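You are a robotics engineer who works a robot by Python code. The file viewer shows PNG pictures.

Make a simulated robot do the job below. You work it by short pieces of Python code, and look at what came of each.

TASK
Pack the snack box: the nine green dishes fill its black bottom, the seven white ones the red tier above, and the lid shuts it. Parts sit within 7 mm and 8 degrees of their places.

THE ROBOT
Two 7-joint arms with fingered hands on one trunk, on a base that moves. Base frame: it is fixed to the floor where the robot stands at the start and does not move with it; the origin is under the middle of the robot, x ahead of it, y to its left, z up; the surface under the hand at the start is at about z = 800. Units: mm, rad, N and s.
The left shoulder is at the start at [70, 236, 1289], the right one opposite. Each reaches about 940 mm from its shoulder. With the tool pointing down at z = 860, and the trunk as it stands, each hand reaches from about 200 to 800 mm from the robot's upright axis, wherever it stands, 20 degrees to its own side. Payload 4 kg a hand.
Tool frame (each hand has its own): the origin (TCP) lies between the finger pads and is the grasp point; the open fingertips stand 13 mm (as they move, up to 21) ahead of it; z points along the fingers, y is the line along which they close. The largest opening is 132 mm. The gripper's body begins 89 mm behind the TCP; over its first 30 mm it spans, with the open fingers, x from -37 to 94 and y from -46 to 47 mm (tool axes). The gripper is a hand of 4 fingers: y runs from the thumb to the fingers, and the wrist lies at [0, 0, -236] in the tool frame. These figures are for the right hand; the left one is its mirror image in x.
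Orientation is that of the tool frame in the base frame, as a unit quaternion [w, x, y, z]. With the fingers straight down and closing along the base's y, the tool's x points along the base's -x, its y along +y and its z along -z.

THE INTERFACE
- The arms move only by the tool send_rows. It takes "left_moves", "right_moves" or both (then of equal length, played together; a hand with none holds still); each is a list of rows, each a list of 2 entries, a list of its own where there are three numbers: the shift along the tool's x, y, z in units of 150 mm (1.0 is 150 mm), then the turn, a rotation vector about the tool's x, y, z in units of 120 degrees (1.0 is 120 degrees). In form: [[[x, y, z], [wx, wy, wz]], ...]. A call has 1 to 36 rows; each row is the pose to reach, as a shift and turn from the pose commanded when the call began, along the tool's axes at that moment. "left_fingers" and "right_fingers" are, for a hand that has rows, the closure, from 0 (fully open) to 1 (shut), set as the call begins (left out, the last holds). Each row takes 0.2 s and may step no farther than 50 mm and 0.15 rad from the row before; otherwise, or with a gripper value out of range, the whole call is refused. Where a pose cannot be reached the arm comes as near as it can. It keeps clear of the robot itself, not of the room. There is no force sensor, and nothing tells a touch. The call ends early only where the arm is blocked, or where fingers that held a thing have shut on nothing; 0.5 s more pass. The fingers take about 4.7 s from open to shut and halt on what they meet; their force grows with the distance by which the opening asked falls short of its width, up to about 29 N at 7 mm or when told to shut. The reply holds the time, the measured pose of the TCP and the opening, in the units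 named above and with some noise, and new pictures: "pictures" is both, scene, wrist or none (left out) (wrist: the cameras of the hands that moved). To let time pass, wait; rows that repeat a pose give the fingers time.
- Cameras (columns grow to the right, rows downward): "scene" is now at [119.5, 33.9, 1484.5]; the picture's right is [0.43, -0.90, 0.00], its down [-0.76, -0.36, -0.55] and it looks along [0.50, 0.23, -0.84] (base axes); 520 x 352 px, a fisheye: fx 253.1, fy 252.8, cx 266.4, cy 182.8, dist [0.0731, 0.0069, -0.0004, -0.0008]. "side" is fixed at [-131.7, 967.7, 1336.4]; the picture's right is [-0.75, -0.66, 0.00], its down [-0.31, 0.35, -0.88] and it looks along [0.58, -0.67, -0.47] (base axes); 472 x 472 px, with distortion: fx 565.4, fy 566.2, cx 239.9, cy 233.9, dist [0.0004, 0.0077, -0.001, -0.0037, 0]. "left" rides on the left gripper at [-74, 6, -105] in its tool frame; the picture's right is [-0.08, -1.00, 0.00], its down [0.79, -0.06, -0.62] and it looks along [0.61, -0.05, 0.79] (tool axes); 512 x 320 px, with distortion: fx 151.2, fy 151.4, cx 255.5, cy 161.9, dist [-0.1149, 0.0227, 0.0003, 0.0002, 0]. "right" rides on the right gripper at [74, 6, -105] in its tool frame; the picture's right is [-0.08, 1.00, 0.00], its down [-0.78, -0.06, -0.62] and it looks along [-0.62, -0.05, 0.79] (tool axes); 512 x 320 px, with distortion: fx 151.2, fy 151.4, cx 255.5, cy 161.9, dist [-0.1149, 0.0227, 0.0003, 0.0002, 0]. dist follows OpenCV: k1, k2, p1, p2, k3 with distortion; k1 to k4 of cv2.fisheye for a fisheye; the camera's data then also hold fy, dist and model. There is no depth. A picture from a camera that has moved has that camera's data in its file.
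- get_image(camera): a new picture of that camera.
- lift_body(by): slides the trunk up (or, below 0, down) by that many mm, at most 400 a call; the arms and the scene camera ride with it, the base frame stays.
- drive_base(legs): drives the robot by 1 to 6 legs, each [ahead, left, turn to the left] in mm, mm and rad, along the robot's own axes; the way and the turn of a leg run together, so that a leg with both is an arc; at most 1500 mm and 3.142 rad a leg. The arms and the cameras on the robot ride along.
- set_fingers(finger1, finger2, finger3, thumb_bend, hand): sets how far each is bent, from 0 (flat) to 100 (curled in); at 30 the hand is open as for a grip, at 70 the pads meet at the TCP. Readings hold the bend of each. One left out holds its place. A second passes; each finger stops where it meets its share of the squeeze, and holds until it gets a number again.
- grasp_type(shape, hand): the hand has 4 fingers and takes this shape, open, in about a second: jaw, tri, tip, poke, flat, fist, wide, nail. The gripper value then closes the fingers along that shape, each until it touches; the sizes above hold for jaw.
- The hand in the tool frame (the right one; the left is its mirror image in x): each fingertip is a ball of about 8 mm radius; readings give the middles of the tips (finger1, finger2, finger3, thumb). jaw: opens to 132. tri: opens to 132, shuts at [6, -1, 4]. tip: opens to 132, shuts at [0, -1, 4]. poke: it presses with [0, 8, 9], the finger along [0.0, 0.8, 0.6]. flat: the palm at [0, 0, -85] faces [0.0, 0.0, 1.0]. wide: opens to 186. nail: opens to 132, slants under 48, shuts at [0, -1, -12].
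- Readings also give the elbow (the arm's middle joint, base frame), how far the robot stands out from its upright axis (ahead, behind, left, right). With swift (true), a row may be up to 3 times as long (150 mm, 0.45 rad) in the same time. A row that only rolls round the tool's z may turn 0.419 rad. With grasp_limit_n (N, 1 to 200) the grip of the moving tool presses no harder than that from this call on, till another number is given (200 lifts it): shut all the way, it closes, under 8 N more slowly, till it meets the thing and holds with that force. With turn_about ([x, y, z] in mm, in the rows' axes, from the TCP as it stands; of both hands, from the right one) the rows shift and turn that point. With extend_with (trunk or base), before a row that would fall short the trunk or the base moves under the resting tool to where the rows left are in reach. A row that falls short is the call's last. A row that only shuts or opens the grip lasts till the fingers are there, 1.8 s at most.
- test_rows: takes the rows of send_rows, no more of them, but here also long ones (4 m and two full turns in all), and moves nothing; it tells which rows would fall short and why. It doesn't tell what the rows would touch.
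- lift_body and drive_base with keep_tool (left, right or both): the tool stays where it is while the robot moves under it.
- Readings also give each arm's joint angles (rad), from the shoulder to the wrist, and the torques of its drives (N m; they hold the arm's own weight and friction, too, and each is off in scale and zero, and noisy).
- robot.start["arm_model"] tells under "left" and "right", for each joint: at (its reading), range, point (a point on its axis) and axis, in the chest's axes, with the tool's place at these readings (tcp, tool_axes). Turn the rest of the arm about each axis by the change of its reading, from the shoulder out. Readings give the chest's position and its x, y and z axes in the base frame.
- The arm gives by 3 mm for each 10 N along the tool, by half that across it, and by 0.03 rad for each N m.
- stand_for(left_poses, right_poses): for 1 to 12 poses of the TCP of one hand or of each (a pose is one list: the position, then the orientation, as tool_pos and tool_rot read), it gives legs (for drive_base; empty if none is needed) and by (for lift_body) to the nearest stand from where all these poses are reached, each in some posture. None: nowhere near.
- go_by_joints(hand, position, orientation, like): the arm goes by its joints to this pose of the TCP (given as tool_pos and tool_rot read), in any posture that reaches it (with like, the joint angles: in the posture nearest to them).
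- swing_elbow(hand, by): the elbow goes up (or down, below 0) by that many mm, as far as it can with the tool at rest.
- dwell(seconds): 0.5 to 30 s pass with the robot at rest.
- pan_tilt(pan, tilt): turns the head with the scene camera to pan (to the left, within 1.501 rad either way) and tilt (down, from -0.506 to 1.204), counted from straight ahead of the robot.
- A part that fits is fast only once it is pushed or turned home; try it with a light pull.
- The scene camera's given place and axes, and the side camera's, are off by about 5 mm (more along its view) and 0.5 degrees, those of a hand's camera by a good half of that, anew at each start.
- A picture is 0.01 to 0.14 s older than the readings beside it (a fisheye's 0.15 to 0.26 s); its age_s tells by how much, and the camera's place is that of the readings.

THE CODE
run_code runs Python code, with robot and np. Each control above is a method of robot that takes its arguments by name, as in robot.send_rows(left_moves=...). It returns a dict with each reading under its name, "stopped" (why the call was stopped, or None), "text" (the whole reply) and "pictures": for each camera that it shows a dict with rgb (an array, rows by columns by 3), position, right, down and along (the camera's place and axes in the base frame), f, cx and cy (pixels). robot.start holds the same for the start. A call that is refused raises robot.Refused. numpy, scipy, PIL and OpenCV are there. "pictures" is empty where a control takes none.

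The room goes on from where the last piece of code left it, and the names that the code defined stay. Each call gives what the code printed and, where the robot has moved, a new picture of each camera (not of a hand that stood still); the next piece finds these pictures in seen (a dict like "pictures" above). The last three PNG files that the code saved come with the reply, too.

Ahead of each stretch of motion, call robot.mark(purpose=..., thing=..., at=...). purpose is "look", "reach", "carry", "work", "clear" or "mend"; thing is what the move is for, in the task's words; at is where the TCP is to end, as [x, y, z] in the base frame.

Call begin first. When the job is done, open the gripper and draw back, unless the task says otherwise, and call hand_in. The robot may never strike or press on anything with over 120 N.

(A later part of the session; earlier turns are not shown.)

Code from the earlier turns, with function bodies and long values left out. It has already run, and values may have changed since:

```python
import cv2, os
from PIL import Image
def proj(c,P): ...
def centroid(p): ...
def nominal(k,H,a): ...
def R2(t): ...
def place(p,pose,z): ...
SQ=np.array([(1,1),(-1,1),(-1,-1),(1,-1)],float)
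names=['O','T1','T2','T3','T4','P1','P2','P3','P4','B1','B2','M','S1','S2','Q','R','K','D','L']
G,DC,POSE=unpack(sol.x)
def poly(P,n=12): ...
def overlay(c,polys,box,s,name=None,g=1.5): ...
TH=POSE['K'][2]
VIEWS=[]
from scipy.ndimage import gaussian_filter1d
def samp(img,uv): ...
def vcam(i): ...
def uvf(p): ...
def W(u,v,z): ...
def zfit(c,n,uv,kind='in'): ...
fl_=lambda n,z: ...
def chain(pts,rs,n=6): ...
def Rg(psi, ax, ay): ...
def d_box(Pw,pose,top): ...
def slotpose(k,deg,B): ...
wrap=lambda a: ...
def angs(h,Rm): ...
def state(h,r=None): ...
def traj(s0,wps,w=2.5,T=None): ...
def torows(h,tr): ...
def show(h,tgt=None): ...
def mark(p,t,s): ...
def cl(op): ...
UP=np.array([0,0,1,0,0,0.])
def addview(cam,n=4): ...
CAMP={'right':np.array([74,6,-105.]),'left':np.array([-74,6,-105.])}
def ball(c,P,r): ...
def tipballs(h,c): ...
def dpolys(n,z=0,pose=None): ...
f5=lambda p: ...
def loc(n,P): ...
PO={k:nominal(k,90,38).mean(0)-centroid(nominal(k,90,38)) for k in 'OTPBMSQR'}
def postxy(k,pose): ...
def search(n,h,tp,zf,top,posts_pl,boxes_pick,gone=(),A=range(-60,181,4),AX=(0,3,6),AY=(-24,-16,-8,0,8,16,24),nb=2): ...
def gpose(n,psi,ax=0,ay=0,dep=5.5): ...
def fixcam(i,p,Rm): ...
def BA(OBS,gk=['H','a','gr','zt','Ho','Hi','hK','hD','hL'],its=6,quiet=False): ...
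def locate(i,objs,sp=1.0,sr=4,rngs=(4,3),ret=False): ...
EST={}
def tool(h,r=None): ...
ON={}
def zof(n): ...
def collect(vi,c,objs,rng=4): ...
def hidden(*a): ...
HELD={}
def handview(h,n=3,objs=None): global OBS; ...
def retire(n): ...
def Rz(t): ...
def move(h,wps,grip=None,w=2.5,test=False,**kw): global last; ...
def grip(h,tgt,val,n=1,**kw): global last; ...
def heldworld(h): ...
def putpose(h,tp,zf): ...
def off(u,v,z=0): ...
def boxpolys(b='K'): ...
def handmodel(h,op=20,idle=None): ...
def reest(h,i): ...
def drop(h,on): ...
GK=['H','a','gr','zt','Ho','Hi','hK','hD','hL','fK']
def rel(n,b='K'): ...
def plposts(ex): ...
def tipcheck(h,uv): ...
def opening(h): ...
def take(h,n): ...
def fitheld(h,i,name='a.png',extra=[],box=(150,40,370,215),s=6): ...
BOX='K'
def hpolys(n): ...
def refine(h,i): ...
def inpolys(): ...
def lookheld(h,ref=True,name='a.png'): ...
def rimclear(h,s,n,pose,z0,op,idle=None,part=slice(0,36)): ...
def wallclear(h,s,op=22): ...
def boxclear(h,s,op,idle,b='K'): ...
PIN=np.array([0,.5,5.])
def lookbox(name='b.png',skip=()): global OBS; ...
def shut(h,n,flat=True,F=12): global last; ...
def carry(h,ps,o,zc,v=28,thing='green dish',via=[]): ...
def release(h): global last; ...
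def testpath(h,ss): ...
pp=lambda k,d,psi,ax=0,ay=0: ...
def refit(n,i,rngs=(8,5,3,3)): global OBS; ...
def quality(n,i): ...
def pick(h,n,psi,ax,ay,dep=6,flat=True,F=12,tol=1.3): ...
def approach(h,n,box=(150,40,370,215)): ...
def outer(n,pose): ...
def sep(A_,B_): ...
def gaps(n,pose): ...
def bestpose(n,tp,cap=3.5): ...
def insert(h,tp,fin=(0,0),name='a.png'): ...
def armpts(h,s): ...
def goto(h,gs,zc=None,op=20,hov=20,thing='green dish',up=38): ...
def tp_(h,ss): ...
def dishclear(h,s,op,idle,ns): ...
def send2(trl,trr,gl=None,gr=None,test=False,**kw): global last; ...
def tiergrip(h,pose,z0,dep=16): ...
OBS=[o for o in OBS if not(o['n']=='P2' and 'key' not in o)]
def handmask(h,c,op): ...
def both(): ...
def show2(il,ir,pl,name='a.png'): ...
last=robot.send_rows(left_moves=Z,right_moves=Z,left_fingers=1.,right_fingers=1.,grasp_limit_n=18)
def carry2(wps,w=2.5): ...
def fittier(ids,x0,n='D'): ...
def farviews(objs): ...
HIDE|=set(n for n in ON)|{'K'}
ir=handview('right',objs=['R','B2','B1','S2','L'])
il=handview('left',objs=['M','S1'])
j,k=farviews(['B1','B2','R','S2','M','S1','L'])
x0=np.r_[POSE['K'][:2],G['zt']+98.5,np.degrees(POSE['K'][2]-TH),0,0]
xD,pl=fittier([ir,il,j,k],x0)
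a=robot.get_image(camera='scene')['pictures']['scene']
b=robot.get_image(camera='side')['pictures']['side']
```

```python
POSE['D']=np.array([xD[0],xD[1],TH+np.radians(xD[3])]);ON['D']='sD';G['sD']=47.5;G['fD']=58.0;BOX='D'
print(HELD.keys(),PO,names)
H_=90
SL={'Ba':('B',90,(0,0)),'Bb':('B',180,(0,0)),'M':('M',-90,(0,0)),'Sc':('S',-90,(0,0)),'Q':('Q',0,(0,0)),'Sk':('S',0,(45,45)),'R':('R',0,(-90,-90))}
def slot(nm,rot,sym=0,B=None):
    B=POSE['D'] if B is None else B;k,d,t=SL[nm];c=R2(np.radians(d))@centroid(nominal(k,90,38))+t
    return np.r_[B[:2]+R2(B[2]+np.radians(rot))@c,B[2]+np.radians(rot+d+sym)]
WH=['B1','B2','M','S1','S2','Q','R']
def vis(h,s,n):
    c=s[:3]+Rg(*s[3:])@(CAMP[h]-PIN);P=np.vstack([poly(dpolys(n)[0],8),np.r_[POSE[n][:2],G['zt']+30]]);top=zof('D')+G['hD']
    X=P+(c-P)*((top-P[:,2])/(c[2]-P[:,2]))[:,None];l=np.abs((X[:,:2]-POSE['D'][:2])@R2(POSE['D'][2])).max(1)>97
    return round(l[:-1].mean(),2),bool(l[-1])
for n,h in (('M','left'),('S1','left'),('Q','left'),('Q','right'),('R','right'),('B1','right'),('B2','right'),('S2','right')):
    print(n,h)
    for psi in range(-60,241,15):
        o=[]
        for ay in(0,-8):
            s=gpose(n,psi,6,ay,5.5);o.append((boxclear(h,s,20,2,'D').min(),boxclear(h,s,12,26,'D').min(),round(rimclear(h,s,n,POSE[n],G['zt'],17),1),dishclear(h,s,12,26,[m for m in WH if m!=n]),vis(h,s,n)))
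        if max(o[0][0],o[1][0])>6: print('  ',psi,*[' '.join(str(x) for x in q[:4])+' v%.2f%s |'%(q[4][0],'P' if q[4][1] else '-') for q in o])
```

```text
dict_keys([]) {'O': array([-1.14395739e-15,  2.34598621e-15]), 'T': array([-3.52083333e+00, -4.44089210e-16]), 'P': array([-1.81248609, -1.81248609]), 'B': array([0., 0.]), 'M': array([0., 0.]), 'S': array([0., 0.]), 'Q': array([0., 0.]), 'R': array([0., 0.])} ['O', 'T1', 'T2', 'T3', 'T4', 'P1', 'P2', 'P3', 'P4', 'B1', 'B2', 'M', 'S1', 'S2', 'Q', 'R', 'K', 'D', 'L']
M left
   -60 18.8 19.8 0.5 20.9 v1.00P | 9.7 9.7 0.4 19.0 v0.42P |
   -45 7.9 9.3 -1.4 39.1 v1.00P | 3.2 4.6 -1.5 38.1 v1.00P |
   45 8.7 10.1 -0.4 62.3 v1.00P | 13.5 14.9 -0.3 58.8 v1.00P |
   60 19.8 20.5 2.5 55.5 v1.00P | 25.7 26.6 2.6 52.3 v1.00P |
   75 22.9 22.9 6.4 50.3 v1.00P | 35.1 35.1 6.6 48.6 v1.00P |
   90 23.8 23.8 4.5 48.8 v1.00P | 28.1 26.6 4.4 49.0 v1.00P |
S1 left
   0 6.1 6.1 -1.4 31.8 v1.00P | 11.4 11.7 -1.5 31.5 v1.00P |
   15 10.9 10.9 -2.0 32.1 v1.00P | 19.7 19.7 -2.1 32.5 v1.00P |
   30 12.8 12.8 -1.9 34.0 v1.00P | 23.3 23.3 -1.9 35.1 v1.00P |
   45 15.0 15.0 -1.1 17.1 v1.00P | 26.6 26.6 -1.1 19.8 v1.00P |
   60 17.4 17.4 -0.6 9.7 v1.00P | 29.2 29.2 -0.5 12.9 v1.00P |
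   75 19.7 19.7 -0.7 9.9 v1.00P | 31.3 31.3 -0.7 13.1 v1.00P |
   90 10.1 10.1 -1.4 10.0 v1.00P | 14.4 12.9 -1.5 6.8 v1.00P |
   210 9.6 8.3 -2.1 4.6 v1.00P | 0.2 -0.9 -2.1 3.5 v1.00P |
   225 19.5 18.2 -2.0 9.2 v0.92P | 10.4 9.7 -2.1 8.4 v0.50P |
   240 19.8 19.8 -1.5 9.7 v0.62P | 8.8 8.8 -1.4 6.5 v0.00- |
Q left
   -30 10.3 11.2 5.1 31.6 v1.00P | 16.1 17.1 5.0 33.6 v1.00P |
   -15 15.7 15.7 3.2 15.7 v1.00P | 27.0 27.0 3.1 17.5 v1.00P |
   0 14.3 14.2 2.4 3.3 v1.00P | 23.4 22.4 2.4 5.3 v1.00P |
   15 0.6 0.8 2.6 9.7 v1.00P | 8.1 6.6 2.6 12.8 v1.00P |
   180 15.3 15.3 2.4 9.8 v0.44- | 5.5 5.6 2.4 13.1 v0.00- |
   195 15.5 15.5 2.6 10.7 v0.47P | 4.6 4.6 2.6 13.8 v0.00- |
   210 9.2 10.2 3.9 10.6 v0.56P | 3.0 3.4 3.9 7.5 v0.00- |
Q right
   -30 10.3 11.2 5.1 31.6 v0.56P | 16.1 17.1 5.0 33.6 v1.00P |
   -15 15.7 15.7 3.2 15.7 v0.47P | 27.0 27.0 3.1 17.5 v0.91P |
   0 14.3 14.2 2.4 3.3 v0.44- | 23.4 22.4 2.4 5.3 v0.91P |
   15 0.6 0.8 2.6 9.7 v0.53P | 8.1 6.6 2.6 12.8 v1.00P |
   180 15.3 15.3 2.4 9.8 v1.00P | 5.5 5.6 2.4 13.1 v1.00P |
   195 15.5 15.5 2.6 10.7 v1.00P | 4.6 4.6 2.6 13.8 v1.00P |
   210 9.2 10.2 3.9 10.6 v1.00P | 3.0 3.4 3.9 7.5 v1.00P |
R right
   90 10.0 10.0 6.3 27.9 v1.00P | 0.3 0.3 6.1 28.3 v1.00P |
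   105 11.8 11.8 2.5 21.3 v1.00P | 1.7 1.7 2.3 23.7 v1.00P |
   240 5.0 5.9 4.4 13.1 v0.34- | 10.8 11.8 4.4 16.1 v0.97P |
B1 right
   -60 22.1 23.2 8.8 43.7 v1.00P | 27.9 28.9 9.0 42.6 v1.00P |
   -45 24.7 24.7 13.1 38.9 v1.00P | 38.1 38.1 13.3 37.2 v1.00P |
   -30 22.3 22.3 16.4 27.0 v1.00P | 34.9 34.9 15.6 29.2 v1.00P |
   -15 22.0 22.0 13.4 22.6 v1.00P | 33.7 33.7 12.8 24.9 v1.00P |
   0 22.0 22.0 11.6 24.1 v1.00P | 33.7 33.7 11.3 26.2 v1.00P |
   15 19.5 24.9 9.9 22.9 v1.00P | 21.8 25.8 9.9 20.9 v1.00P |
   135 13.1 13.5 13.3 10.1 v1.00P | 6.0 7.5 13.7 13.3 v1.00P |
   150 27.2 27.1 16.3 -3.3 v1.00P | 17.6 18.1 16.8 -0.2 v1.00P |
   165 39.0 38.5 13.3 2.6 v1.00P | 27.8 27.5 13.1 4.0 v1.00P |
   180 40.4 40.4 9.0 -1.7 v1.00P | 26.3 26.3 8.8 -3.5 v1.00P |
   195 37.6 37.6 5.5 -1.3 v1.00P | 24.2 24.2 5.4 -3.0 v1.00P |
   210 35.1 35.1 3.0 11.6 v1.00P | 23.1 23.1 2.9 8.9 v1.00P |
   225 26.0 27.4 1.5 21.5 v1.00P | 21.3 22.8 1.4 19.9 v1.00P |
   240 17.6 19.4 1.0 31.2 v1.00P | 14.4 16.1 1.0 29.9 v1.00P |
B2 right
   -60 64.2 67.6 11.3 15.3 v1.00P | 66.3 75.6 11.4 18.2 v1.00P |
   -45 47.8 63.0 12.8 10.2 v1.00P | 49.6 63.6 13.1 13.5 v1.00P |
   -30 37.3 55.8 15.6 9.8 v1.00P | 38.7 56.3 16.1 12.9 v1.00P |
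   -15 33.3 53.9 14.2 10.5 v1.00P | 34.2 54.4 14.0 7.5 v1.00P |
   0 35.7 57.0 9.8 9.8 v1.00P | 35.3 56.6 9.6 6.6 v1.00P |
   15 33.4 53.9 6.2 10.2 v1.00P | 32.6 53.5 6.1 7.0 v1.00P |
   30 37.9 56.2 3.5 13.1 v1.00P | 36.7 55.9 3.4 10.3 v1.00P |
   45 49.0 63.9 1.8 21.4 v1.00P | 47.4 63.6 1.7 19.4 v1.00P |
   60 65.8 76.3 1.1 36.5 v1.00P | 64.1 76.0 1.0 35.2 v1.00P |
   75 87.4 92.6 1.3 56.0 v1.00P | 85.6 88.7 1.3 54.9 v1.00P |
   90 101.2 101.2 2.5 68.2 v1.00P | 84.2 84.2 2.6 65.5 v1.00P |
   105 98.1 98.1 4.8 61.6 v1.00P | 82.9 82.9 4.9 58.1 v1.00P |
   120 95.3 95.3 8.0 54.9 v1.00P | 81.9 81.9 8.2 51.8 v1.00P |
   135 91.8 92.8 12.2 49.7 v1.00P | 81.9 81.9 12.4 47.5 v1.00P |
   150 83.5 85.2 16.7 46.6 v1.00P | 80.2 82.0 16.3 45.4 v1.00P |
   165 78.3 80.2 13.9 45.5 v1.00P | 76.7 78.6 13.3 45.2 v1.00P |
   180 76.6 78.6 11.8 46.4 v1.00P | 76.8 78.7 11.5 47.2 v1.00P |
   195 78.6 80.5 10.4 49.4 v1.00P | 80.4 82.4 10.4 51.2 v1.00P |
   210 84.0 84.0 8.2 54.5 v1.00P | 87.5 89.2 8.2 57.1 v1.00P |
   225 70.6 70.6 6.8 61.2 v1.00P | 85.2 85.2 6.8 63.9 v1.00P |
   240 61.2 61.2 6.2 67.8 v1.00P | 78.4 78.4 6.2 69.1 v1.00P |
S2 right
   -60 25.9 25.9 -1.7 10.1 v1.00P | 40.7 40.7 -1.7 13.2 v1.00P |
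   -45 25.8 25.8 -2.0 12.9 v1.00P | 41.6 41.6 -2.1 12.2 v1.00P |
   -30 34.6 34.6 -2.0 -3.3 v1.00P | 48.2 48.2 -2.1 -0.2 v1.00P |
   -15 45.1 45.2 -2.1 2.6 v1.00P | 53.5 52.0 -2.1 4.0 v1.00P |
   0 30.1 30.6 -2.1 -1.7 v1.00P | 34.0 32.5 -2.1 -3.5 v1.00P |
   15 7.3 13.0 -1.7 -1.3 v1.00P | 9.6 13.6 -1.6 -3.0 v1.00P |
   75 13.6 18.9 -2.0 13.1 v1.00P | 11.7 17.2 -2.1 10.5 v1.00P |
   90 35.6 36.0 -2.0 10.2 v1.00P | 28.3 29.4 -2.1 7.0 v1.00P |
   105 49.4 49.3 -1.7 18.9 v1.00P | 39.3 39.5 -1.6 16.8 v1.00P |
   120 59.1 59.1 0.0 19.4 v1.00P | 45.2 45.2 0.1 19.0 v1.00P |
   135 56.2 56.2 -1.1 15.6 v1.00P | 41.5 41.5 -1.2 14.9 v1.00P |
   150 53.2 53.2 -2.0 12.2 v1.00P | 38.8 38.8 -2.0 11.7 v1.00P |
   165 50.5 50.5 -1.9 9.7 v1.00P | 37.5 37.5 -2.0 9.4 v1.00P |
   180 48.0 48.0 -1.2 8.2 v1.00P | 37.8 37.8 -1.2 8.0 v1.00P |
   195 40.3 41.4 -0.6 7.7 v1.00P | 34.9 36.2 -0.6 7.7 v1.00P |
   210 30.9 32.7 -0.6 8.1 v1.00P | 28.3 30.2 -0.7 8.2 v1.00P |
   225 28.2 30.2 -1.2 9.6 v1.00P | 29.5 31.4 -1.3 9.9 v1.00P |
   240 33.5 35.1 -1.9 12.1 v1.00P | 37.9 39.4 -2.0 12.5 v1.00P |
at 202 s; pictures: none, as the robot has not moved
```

```python
ROT=90
def pplace(n,tp,psi,ax,ay,dep,h):
    mid=75 if h=='right' else 105
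    return np.r_[tp[:2],G['zt']+G['fD']+35-dep,wrap(psi+np.degrees(tp[2]-POSE[n][2])-mid)+mid,ax,ay]
def ev(n,h,sl,sym,psi,ax,ay,dep,others=None):
    tp=slot(sl,ROT,sym);s=gpose(n,psi,ax,ay,dep);p=pplace(n,tp,psi,ax,ay,dep,h);others=[m for m in (WH if others is None else others) if m!=n]
    print(n,'psi',psi,'ax',ax,'ay',ay,'dep',dep,'| pick box',boxclear(h,s,19,2,'D').min(),'rim',round(rimclear(h,s,n,POSE[n],G['zt'],17),1),'dish',dishclear(h,s,12,26,others),'vis',vis(h,s,n),'| psi',p[3].round(),'shut',boxclear(h,p,10,2,'D'),'open',boxclear(h,p,17,2,'D')[:2],'relaxed',boxclear(h,p,10,14,'D')[2],boxclear(h,p,10,26,'D')[2])
for psi in(70,78,85,92):
    for ax in(0,4,8): ev('M','left','M',0,psi,ax,0,5.5)
for psi in(90,96,102):
    for sym in(0,180):
        for ax,ay in((0,0),(6,0),(6,5)): ev('R','right','R',sym,psi,ax,ay,5.5)
for psi in(112,117,122):
    for ax,ay in((0,0),(2,0),(0,5),(0,-5)): ev('S2','right','Sk',0,psi,ax,ay,4.8,['S2'])
```

```text
M psi 70 ax 0 ay 0 dep 5.5 | pick box 25.6 rim 6.1 dish 56.4 vis (np.float64(1.0), True) | psi 29.0 shut [-4.7  8.4 20.8] open [-7.1  6.8] relaxed 14.5 7.1
M psi 70 ax 4 ay 0 dep 5.5 | pick box 23.3 rim 5.4 dish 53.4 vis (np.float64(1.0), True) | psi 29.0 shut [-2.8  7.1 23. ] open [-4.6  5.4] relaxed 16.2 7.8
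M psi 70 ax 8 ay 0 dep 5.5 | pick box 20.7 rim 4.7 dish 50.0 vis (np.float64(1.0), True) | psi 29.0 shut [-0.7  5.4 25.8] open [-2.5  3.9] relaxed 18.2 8.8
M psi 78 ax 0 ay 0 dep 5.5 | pick box 25.7 rim 7.1 dish 54.9 vis (np.float64(1.0), True) | psi 37.0 shut [-2.5  5.8 14.1] open [-5.1  3.8] relaxed 7.0 -0.9
M psi 78 ax 4 ay 0 dep 5.5 | pick box 24.3 rim 7.3 dish 51.5 vis (np.float64(1.0), True) | psi 37.0 shut [-0.9  4.3 17.2] open [-3.1  2.3] relaxed 9.0 0.1
M psi 78 ax 8 ay 0 dep 5.5 | pick box 22.5 rim 6.7 dish 47.8 vis (np.float64(1.0), True) | psi 37.0 shut [ 0.9  2.4 20.6] open [-0.8  0.7] relaxed 11.3 1.3
M psi 85 ax 0 ay 0 dep 5.5 | pick box 25.7 rim 6.6 dish 54.3 vis (np.float64(1.0), True) | psi 44.0 shut [-0.3  3.8  7.4] open [-2.7  1.5] relaxed -0.6 -8.0
M psi 85 ax 4 ay 0 dep 5.5 | pick box 25.1 rim 5.8 dish 50.7 vis (np.float64(1.0), True) | psi 44.0 shut [ 1.1  2.2 10.9] open [-1.  -0.1] relaxed 1.6 -7.1
M psi 85 ax 8 ay 0 dep 5.5 | pick box 24.1 rim 5.2 dish 46.8 vis (np.float64(1.0), True) | psi 44.0 shut [ 2.8  0.3 14.8] open [ 1.  -1.8] relaxed 4.2 -6.0
M psi 92 ax 0 ay 0 dep 5.5 | pick box 21.6 rim 5.4 dish 54.3 vis (np.float64(1.0), True) | psi 51.0 shut [ 2.4  2.1 -0.6] open [ 0.3 -0.5] relaxed -8.3 -7.9
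M psi 92 ax 4 ay 0 dep 5.5 | pick box 21.8 rim 4.5 dish 50.7 vis (np.float64(1.0), True) | psi 51.0 shut [3.5 0.3 3.3] open [ 1.6 -2.1] relaxed -6.3 -7.7
M psi 92 ax 8 ay 0 dep 5.5 | pick box 21.9 rim 3.8 dish 46.8 vis (np.float64(1.0), True) | psi 51.0 shut [ 5.  -1.4  8.8] open [ 3.3 -4.1] relaxed -0.2 -7.2
R psi 90 ax 0 ay 0 dep 5.5 | pick box 10.0 rim 7.3 dish 28.5 vis (np.float64(1.0), True) | psi 14.0 shut [17.6  6.5  2.1] open [18.4  5.7] relaxed 12.9 9.8
R psi 90 ax 6 ay 0 dep 5.5 | pick box 10.0 rim 6.3 dish 27.9 vis (np.float64(1.0), True) | psi 14.0 shut [17.6  5.6  9.1] open [18.4  4.6] relaxed 14.7 10.8
R psi 90 ax 6 ay 5 dep 5.5 | pick box 14.3 rim 6.5 dish 27.4 vis (np.float64(1.0), True) | psi 14.0 shut [17.5  7.2 10.9] open [18.4  6.3] relaxed 15.6 11.6
R psi 90 ax 0 ay 0 dep 5.5 | pick box 10.0 rim 7.3 dish 28.5 vis (np.float64(1.0), True) | psi 194.0 shut [ 5.7 17.  12.2] open [ 4.9 17.9] relaxed 4.1 -5.0
R psi 90 ax 6 ay 0 dep 5.5 | pick box 10.0 rim 6.3 dish 27.9 vis (np.float64(1.0), True) | psi 194.0 shut [ 6.8 17.  17. ] open [ 6.1 17.9] relaxed 7.7 -3.5
R psi 90 ax 6 ay 5 dep 5.5 | pick box 14.3 rim 6.5 dish 27.4 vis (np.float64(1.0), True) | psi 194.0 shut [ 5.6 16.6 16.8] open [ 4.9 17.4] relaxed 8.6 -2.8
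R psi 96 ax 0 ay 0 dep 5.5 | pick box 14.6 rim 5.8 dish 29.1 vis (np.float64(1.0), True) | psi 20.0 shut [18.8  4.3  2.9] open [20.   3.1] relaxed 13.4 17.8
R psi 96 ax 6 ay 0 dep 5.5 | pick box 13.1 rim 4.7 dish 29.7 vis (np.float64(1.0), True) | psi 20.0 shut [18.8  3.1  9.7] open [20.   1.8] relaxed 15.2 18.6
R psi 96 ax 6 ay 5 dep 5.5 | pick box 20.1 rim 4.8 dish 29.3 vis (np.float64(1.0), True) | psi 20.0 shut [18.7  4.6 11.5] open [20.   3.3] relaxed 16.1 19.7
R psi 96 ax 0 ay 0 dep 5.5 | pick box 14.6 rim 5.8 dish 29.1 vis (np.float64(1.0), True) | psi 200.0 shut [ 2.8 18.5 11.9] open [ 1.6 19.8] relaxed 3.9 -5.0
R psi 96 ax 6 ay 0 dep 5.5 | pick box 13.1 rim 4.7 dish 29.7 vis (np.float64(1.0), True) | psi 200.0 shut [ 4.2 18.5 17. ] open [ 3.2 19.7] relaxed 7.6 -3.6
R psi 96 ax 6 ay 5 dep 5.5 | pick box 20.1 rim 4.8 dish 29.3 vis (np.float64(1.0), True) | psi 200.0 shut [ 3.1 18.5 18. ] open [ 2.1 19.7] relaxed 8.3 -2.9
R psi 102 ax 0 ay 0 dep 5.5 | pick box 14.5 rim 4.4 dish 21.1 vis (np.float64(1.0), True) | psi 26.0 shut [20.   2.2  4.9] open [21.5  0.7] relaxed 14.9 25.1
R psi 102 ax 6 ay 0 dep 5.5 | pick box 12.2 rim 3.2 dish 24.6 vis (np.float64(1.0), True) | psi 26.0 shut [19.9  0.7 11.1] open [21.5 -0.9] relaxed 16.6 25.7
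R psi 102 ax 6 ay 5 dep 5.5 | pick box 19.0 rim 3.3 dish 23.5 vis (np.float64(1.0), True) | psi 26.0 shut [19.9  2.2 12.9] open [21.5  0.6] relaxed 17.6 26.0
R psi 102 ax 0 ay 0 dep 5.5 | pick box 14.5 rim 4.4 dish 21.1 vis (np.float64(1.0), True) | psi 206.0 shut [ 0. 20. 11.] open [-1.5 21.6] relaxed 2.9 -5.5
R psi 102 ax 6 ay 0 dep 5.5 | pick box 12.2 rim 3.2 dish 24.6 vis (np.float64(1.0), True) | psi 206.0 shut [ 1.8 20.  16.2] open [ 0.6 21.5] relaxed 6.5 -4.4
R psi 102 ax 6 ay 5 dep 5.5 | pick box 19.0 rim 3.3 dish 23.5 vis (np.float64(1.0), True) | psi 206.0 shut [ 0.7 19.9 17.2] open [-0.4 21.5] relaxed 7.2 -3.6
S2 psi 112 ax 0 ay 0 dep 4.8 | pick box 55.4 rim 1.4 dish 99.0 vis (np.float64(1.0), True) | psi 89.0 shut [ 5.6  4.8 26.6] open [2.8 4.8] relaxed 20.1 12.6
S2 psi 112 ax 2 ay 0 dep 4.8 | pick box 55.2 rim 0.8 dish 99.0 vis (np.float64(1.0), True) | psi 89.0 shut [ 5.7  4.8 27.5] open [3.6 4.8] relaxed 20.8 13.0
S2 psi 112 ax 0 ay 5 dep 4.8 | pick box 62.4 rim 1.3 dish 99.0 vis (np.float64(1.0), True) | psi 89.0 shut [ 5.9  5.8 25.4] open [2.8 5.8] relaxed 19.2 12.0
S2 psi 112 ax 0 ay -5 dep 4.8 | pick box 48.1 rim 1.4 dish 99.0 vis (np.float64(1.0), True) | psi 89.0 shut [ 4.3  3.6 25.6] open [2.8 3.7] relaxed 19.3 12.1
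S2 psi 117 ax 0 ay 0 dep 4.8 | pick box 56.7 rim 1.9 dish 99.0 vis (np.float64(1.0), True) | psi 94.0 shut [ 6.  3. 25.] open [2.9 2.7] relaxed 18.3 10.6
S2 psi 117 ax 2 ay 0 dep 4.8 | pick box 57.7 rim 1.3 dish 99.0 vis (np.float64(1.0), True) | psi 94.0 shut [ 7.1  2.9 26. ] open [3.7 2.6] relaxed 19.1 11.0
S2 psi 117 ax 0 ay 5 dep 4.8 | pick box 65.3 rim 1.8 dish 99.0 vis (np.float64(1.0), True) | psi 94.0 shut [ 6.1  4.1 23.4] open [3.  3.8] relaxed 17.0 9.7
S2 psi 117 ax 0 ay -5 dep 4.8 | pick box 47.9 rim 1.9 dish 99.0 vis (np.float64(1.0), True) | psi 94.0 shut [ 5.8  1.8 26.5] open [2.8 1.5] relaxed 19.6 11.6
S2 psi 122 ax 0 ay 0 dep 4.8 | pick box 56.6 rim 1.7 dish 99.0 vis (np.float64(1.0), True) | psi 99.0 shut [ 6.3  1.2 22.9] open [3.3 0.6] relaxed 16.0 8.1
S2 psi 122 ax 2 ay 0 dep 4.8 | pick box 57.3 rim 2.0 dish 99.0 vis (np.float64(1.0), True) | psi 99.0 shut [ 7.4  0.9 23.8] open [4.1 0.3] relaxed 16.9 8.4
S2 psi 122 ax 0 ay 5 dep 4.8 | pick box 65.4 rim 1.7 dish 99.0 vis (np.float64(1.0), True) | psi 99.0 shut [ 6.5  2.2 21.1] open [3.5 1.7] relaxed 14.5 7.0
S2 psi 122 ax 0 ay -5 dep 4.8 | pick box 47.6 rim 1.7 dish 99.0 vis (np.float64(1.0), True) | psi 99.0 shut [ 6.  -0.  24.4] open [ 3.  -0.6] relaxed 17.6 9.0
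at 202 s; pictures: none, as the robot has not moved
```

```python
sl,sr=state('left'),state('right')
l1=np.r_[W(6,135,0)[:2],940,150,1,2];r1=np.r_[W(45,-100,0)[:2],940,-5,2,0]
mark('clear','red tier',r1)
Z=[[[0,0,0],[0,0,0]]]
last=robot.send_rows(left_moves=Z,right_moves=Z,left_fingers=cl(24),right_fingers=cl(24));EST.clear();show('left');show('right')
assert min(last['left_grip_width'],last['right_grip_width'])>18
sl,sr=state('left'),state('right')
send2(traj(sl,[(sl+UP*42,14),(l1,22)]),traj(sr,[(sr+UP*42,14),(r1,14)]))
for h in('left','right'): last=robot.grasp_type(shape='tip',hand=h)
ids=farviews([n for n in WH+['L']]);xD,pl=fittier(ids,xD)
Image.fromarray(overlay(vcam(ids[1]),[],(160,180,340,330),7,g=2.2)).save('a.png')
```

```text
left uv [ 8.3 91.9] z 882.2 ang [180.4  -0.    0.2] err None w 23.9 stop None
   tips [[-22.7, 20.0, 5.2], [-0.7, 20.1, 5.4], [22.6, 19.6, 5.5], [0.1, -21.1, 3.4]] q [1.648, 0.129, -1.95, 1.963, -1.203, -0.068, 1.812] chest z 1289.9
right uv [ -7.5 -93.6] z 883.9 ang [ 0.  -0.1 -0.4] err None w 22.7 stop None
   tips [[23.3, 20.3, 5.3], [-0.3, 20.0, 5.1], [-23.6, 20.1, 4.6], [-0.1, -22.3, 4.9]] q [1.686, 0.763, -2.058, 2.302, -1.208, -0.202, 1.482] chest z 1289.9
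left uv [  5.3 133.8] z 939.0 ang [149.3   1.    1.7] err [-0.3 -1.3 -1.  -0.7  0.  -0.3] w 24.0 stop None
   tips [[-22.7, 20.0, 5.2], [-0.7, 20.1, 5.4], [22.6, 19.6, 5.5], [0.1, -21.1, 3.4]] q [1.843, 0.255, -1.969, 2.121, -1.15, 0.091, 1.292] chest z 1289.1
right uv [  43.4 -101. ] z 938.3 ang [-5.2  2.3  0.4] err [-1.3 -1.4 -1.7 -0.2  0.3  0.4] w 23.0 stop None
   tips [[23.3, 20.3, 5.3], [-0.3, 20.0, 5.1], [-23.6, 20.1, 4.6], [-0.1, -22.3, 4.9]] q [1.81, 0.824, -1.981, 2.225, -1.248, -0.016, 1.457] chest z 1289.1
view 87 dv [ 0.6  0.3  1.   0.3 -0.4 -0.6] sd [0.8 0.8 0.5 1.1 1.1 0.7] n 160 mad 0.28
D rel [ 0.6 -0.1] top 100.1 yaw -0.19 tilt about u,v [ 0.02 -0.06] sd [0.45 0.22 0.62 0.19 0.29 0.17] n 93 0.3
at 207 s; pictures: scene, right, left, side, a.png
```

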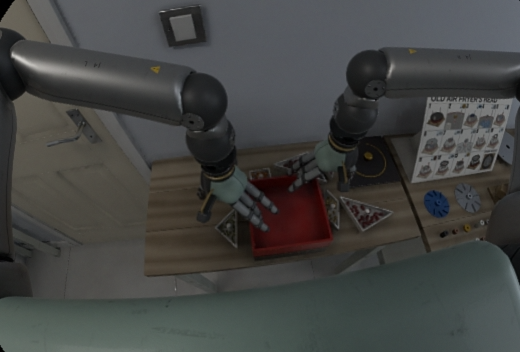

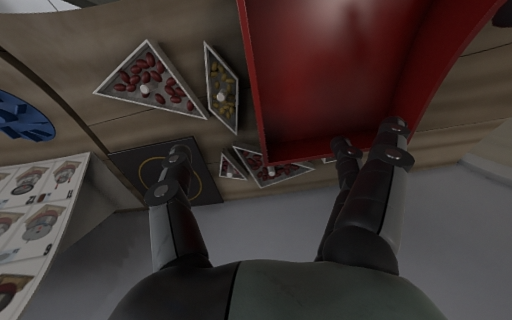

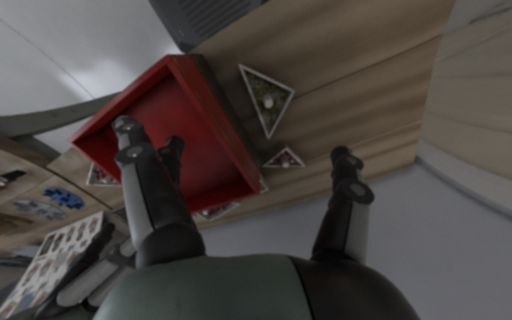

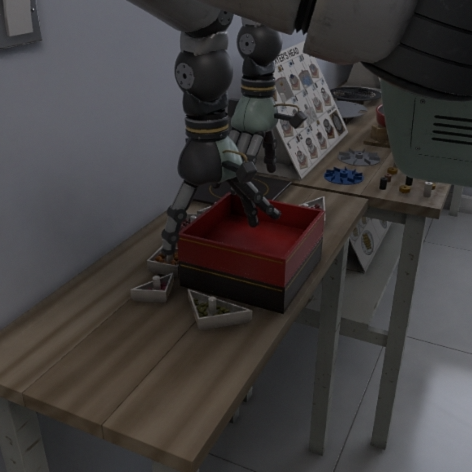

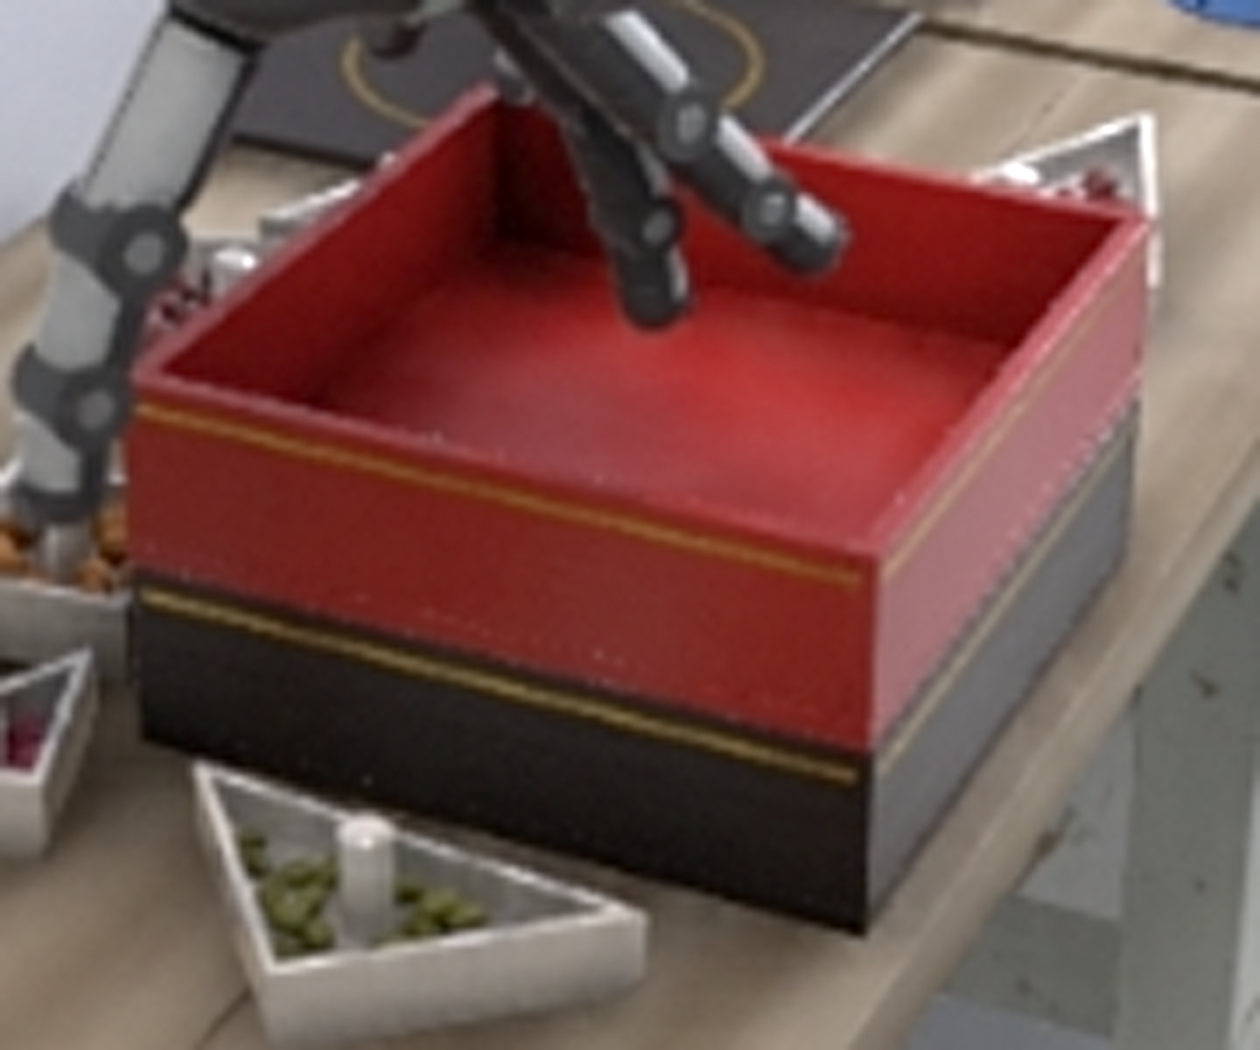

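```python
print([ (o['v'],o['n']) for o in OBS if o['n']=='D' and 'key' not in o])
POSE['D']=np.array([xD[0],xD[1],TH+np.radians(xD[3])]);G['sD']=100.1-G['hD'];HIDE.discard('D');GK=GK+['sD']
OBS+=locate(ids[0],WH+['D'],1.2,2);OBS+=locate(ids[1],['M','S1','D'],.3,1)
il,ir=both();print(G,uvf(POSE['D']),np.degrees(POSE['D'][2]-TH))
for n in WH: print(n,quality(n,il),quality(n,ir))
pl=boxpolys('D')+[place(SQ*90.1,POSE['D'],G['zt']+58)]
def redim(c,box,s):
    x0,y0,x1,y1=box;im=cv2.resize(np.log(c['rgb'][y0:y1,x0:x1,0].astype(np.float32)+3),None,fx=s,fy=s,interpolation=cv2.INTER_CUBIC);lo,hi=np.percentile(im,[1,99]);return np.uint8(np.clip((im-lo)/(hi-lo),0,1)*255)
Image.fromarray(np.hstack([overlay(vcam(ir),pl,(230,0,512,180),3,g=2.2),overlay(vcam(il),pl,(60,40,280,220),3,g=2.2)])).save('a.png')
Image.fromarray(np.hstack([overlay(vcam(ids[1]),pl,(190,185,310,255),6,g=2.2),np.dstack([redim(vcam(ids[1]),(190,185,310,255),6)]*3)])).save('b.png')
# profile of the red channel down the inner walls
for i in(il,ir,ids[1],ids[0]):
    c=vcam(i);P=place(SQ*90.1,POSE['D'],0)
    for e in range(4):
        a,b=P[e],P[(e+1)%4];nn=np.cross(b-a,[0,0,1]);nn/=np.linalg.norm(nn)
        if (c['position']-a)@nn>-60: continue
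        zs=np.arange(45,72,.5);Q=a+(b-a)*np.linspace(.08,.92,60)[:,None]
        uv=proj(c,Q[None]+np.c_[0*zs,0*zs,zs+G['zt']][:,None]);v=samp(c['rgb'].astype(np.float32),uv)
        ok=((v[...,0]>1.8*v[...,1])&(uv[...,1]>1)&(uv[...,0]<510)).all(0)
        if ok.sum()>8:
            g=gaussian_filter1d(np.log(v[:,ok,0]).mean(1),2,order=1,mode='nearest');print(VIEWS[i]['cam'],e,ok.sum(),zs[np.argmax(abs(g))],g[np.argmax(abs(g))].round(3))
```

```text
[]
view 87 dv [ 0.9  0.5  0.8  0.5 -0.6 -0.2] sd [0.8 0.8 0.5 1.1 1.1 0.8] n 179 mad 0.3
view 88 dv [-0.  -0.   0.  -0.   0.2  0.2] sd [0.3 0.3 0.3 0.3 0.3 0.7] n 85 mad 0.25
view 89 dv [ 0.8  0.2  0.2  0.6  0.5 -1.2] sd [0.3 0.3 0.2 1.2 1.  0.8] n 102 mad 0.27
view 90 dv [ 0.8  0.1  0.2 -0.5 -0.3 -1.8] sd [0.2 0.2 0.2 0.9 0.6 0.6] n 201 mad 0.18
{'H': np.float64(90.14664238718517), 'a': np.float64(38.220287265120376), 'g': np.float64(1.040769952744956), 'zt': np.float64(801.8854460959506), 'h': np.float64(22.0), 'hp': 35, 'Ho': np.float64(96.30838765203676), 'Hi': np.float64(90.31743451358001), 'hK': np.float64(49.058451423337246), 'hD': np.float64(52.962382766984966), 'hL': np.float64(8.764262353326798), 'hk': np.float64(31.89678568631661), 'gr': np.float64(2.5617987715293347), 'fK': np.float64(7.042318437555959), 'fD': 58.0, 'sD': np.float64(47.22191617337157)} [-0.17259914 -1.88887431] -0.551460580848631
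B1 (14, 20) (40, 40)
B2 (12, 18) (48, 48)
M (31, 31) (0, 1)
S1 (19, 20) (0, 1)
S2 (0, 1) (21, 21)
Q (4, 4) (3, 3)
R (0, 1) (30, 30)
left 3 54 57.0 -0.01
right 0 43 58.0 0.027
right 3 53 57.0 -0.017
side 2 37 56.5 -0.037
side 3 60 50.5 -0.009
scene 2 60 58.0 0.001
scene 3 31 60.0 0.008
at 207 s; pictures: a.png, b.png
```

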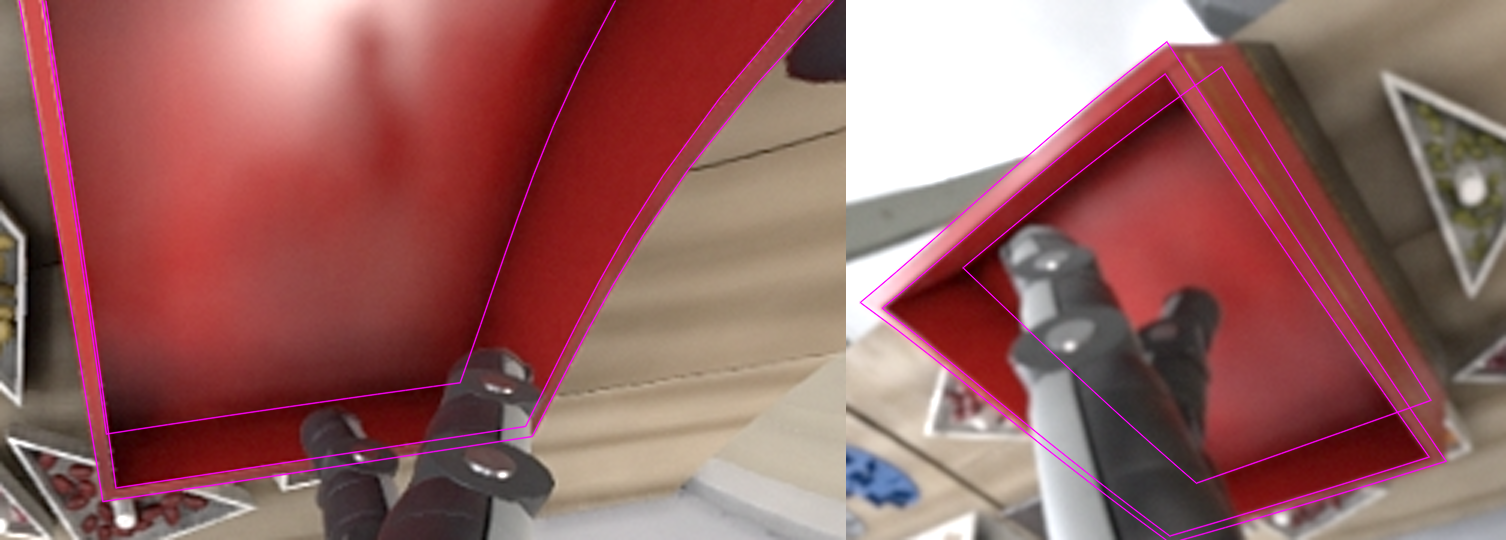

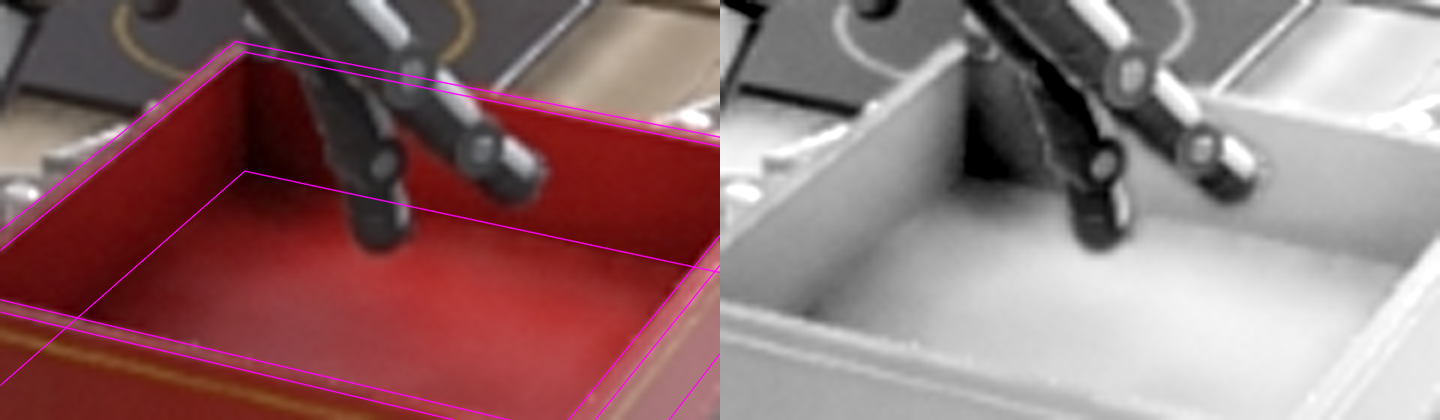

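```python
G['fD']=57.3
def pathclear(h,tr,op0=20,op1=20,idle=2,skip=()):
    ops=[max(op1,op0-5.5*max(0,i-1)) for i in range(len(tr))];ns=[m for m in WH if m not in skip and m not in[x[0] for x in HELD.values()]]
    print(h,len(tr),'box',[float(boxclear(h,s,o,idle,'D').min()) for s,o in zip(tr,ops)],'\n  dish',[dishclear(h,s,o,idle,ns) for s,o in zip(tr,ops)],'wall',round(min(wallclear(h,s,o) for s,o in zip(tr,ops))))
ev('M','left','M',0,86,3,6,5);ev('B1','right','Ba',0,-18,6,0,6.5);ev('B1','right','Ba',0,-10,6,0,6.5)
gM=gpose('M',86,3,6,5);gB=gpose('B1',-15,6,0,6.5)
sl,sr=state('left'),state('right')
a=gM.copy();a[2]=936;a+=off(0,6);b=gB.copy();b[2]=932
trl=traj(sl,[(a,20),(gM+UP*20,10)],T=[9.5,9.5]);trr=traj(sr,[(b,20),(gB+UP*20,10)],T=[10,9])
pathclear('left',trl,132);pathclear('right',trr,132);send2(trl,trr,test=True)
```

```text
M psi 86 ax 3 ay 6 dep 5 | pick box 16.3 rim 6.2 dish 52.1 vis (np.float64(1.0), True) | psi 45.0 shut [2.1 3.6 6.2] open [-0.1  1.3] relaxed -1.8 -8.6
B1 psi -18 ax 6 ay 0 dep 6.5 | pick box 21.3 rim 13.3 dish 22.4 vis (np.float64(1.0), True) | psi 11.0 shut [15.1 23.8  3.7] open [14.5 24.5] relaxed -4.7 -6.6
B1 psi -10 ax 6 ay 0 dep 6.5 | pick box 21.3 rim 12.0 dish 22.1 vis (np.float64(1.0), True) | psi 19.0 shut [11.5 25.8  3.5] open [10.4 27. ] relaxed -4.7 2.1
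left 22 box [33.6, 32.1, 30.3, 30.1, 31.6, 35.4, 40.8, 44.4, 47.1, 52.5, 55.6, 53.9, 48.1, 42.8, 38.4, 35.1, 32.2, 29.5, 27.1, 24.9, 23.5, 23.0] 
  dish [99.0, 99.0, 99.0, 99.0, 99.0, 99.0, 99.0, 99.0, 99.0, 99.0, 95.4, 88.6, 79.9, 71.1, 62.3, 53.6, 44.9, 36.3, 27.9, 20.1, 14.7, 11.6] wall 200
right 22 box [46.0, 40.7, 34.3, 30.8, 30.4, 33.5, 39.9, 48.5, 54.5, 58.4, 63.0, 65.1, 64.0, 62.4, 61.9, 61.5, 61.1, 60.7, 56.7, 48.4, 43.2, 41.3] 
  dish [96.0, 96.5, 97.4, 99.0, 99.0, 99.0, 96.9, 91.8, 87.9, 85.5, 83.6, 79.8, 73.6, 66.8, 60.2, 51.5, 42.8, 34.2, 25.8, 18.2, 13.0, 9.8] wall 58
22 every row is in reach
left fingertips at the last pose, as now bent (base frame): [[279.0, 441.0, 873.0], [309.0, 426.0, 855.0], [286.0, 395.0, 872.0], [454.0, 456.0, 849.0]]
right fingertips at the last pose, as now bent (base frame): [[583.0, 353.0, 876.0], [607.0, 327.0, 857.0], [629.0, 352.0, 876.0], [608.0, 183.0, 843.0]]
at 207 s; pictures: scene, side
```

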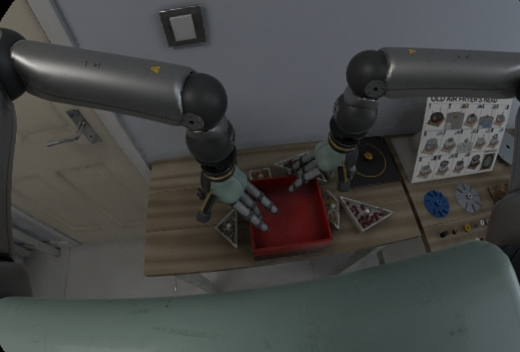

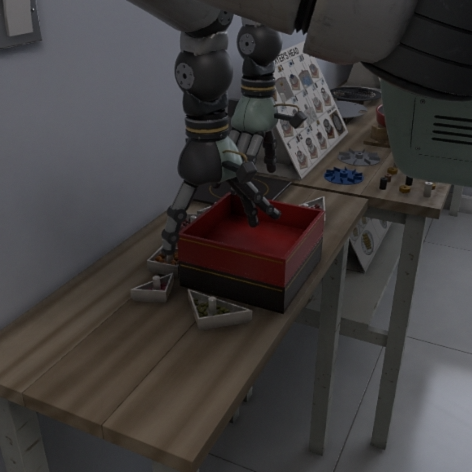

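```python
gB=gpose('B1',-15,8,0,6.5);b=gB.copy();b[2]=932;trr=traj(sr,[(b,20),(gB+UP*20,10)],T=[10,9])
mark('reach','white dish',gM);send2(trl,trr,cl(19),cl(20))
i=approach('left','M');print(opening('left'),opening('right'))
```

```text
left uv [  3.  153.3] z 850.5 ang [86.3  3.1  6.4] err [ 0.4  1.4 -1.4  0.3  0.1  0.4] w 19.4 stop None
   tips [[-22.9, 101.6, -12.1], [0.5, 16.9, 5.5], [22.5, 103.2, -12.7], [0.0, -19.2, 2.8]] q [1.756, 0.094, -2.194, 1.99, -1.042, 0.009, 0.182] chest z 1290.1
right uv [170.3 -87.7] z 850.4 ang [-14.8   7.9   0.1] err [-0.4  0.6  0.   0.2 -0.1  0.1] w 19.3 stop None
   tips [[23.2, 103.1, -11.9], [0.2, 17.6, 5.9], [-22.9, 102.6, -13.0], [-0.2, -18.8, 3.2]] q [1.595, 0.67, -2.002, 1.676, -1.025, 0.014, 1.253] chest z 1290.1
view 91 dv [-0.2 -0.  -0.   0.2 -0.1 -0.3] sd [0.3 0.3 0.3 1.3 1.3 1.2] n 38 mad 0.13
post top in tool [ 2.1 -0.2 18.8] yaw 40.3 zt 801.9 [-2.7  1.4  0.6 -5.3 -0.7  2.4]
quality (12, 12)
20.099999999999994 20.400000000000006
at 212 s; pictures: scene, right, left, side, a.png
```

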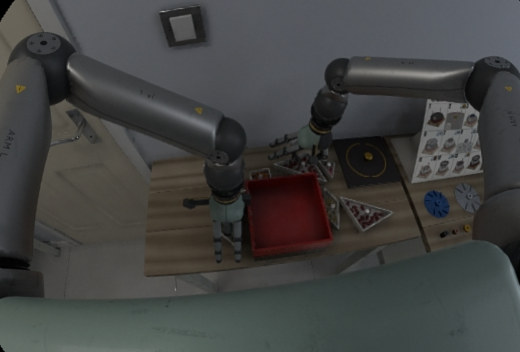

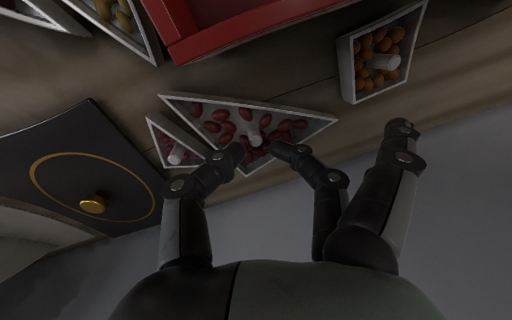

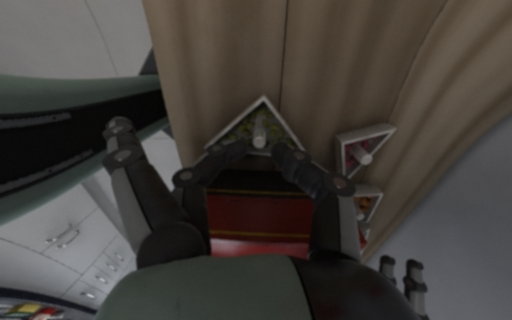

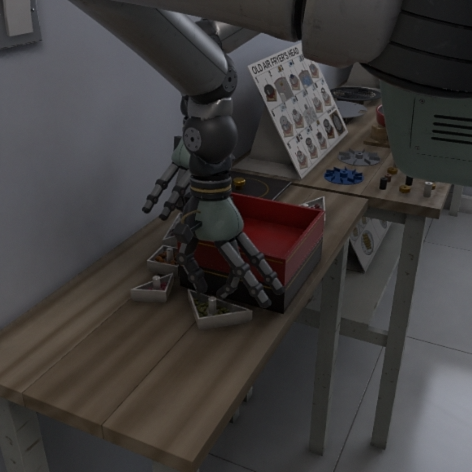

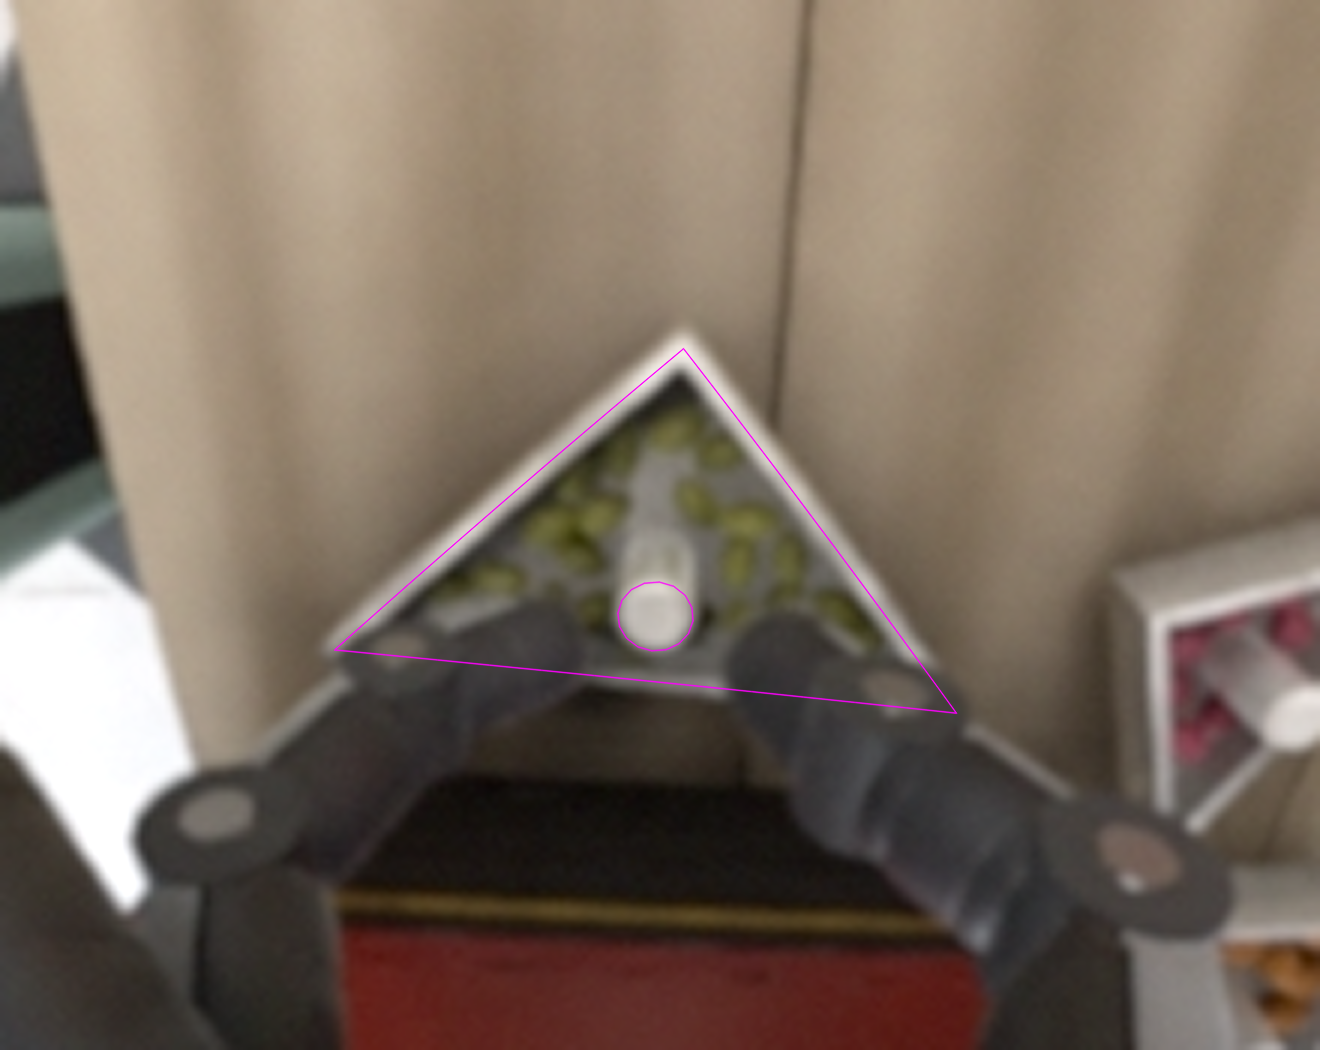

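```python
e=EST['left'];i=approach('right','B1',box=(130,60,370,215));EST['left']=e
pick('left','M',86,3,6,dep=5.5)
print(last['left_bend'],last['left_fingertips'])
```

```text
view 92 dv [ 0.4  0.2  0.  -0.9 -0.4 -0.4] sd [0.2 0.2 0.1 1.1 0.9 0.6] n 100 mad 0.22
post top in tool [ 0.5 -1.4 18.9] yaw 150.3 zt 801.9 [-1.4  0.7  2.4 -5.   1.6  0.3]
quality (36, 36)
left uv [  2.6 151.2] z 831.1 ang [85.9  3.2  5.8] err [ 0.6 -0.8 -0.3 -0.1  0.2 -0.2] w 19.4 stop None
   tips [[-22.9, 101.6, -12.1], [0.5, 16.9, 5.5], [22.5, 103.2, -12.7], [0.0, -19.2, 2.8]] q [1.714, 0.087, -2.22, 1.957, -1.019, -0.024, 0.15] chest z 1290.1
view 93 dv [-0.6  0.  -0.3  0.1 -0.4  0.2] sd [0.2 0.2 0.3 1.3 1.3 1.1] n 37 mad 0.11
off in tool [ 0.6  0.3 -0. ] (8, 8)
pinch point in tool [-0.6  0.1  5.5]
left uv [  2.7 151.2] z 830.9 ang [85.9  3.2  5.8] err None w 7.5 stop None
   tips [[-23.7, 92.6, -3.4], [0.6, 10.5, 5.9], [23.0, 94.1, -5.2], [0.2, -13.9, 3.2]] q [1.714, 0.087, -2.22, 1.957, -1.019, -0.024, 0.15] chest z 1290.1
[3.0, 69.0, 7.0, 67.0] [[-23.3, 100.1, -10.1], [0.6, 10.5, 5.9], [23.9, 96.1, -6.3], [0.2, -13.9, 3.2]]
at 216 s; pictures: scene, left, side, a.png, c.png
```

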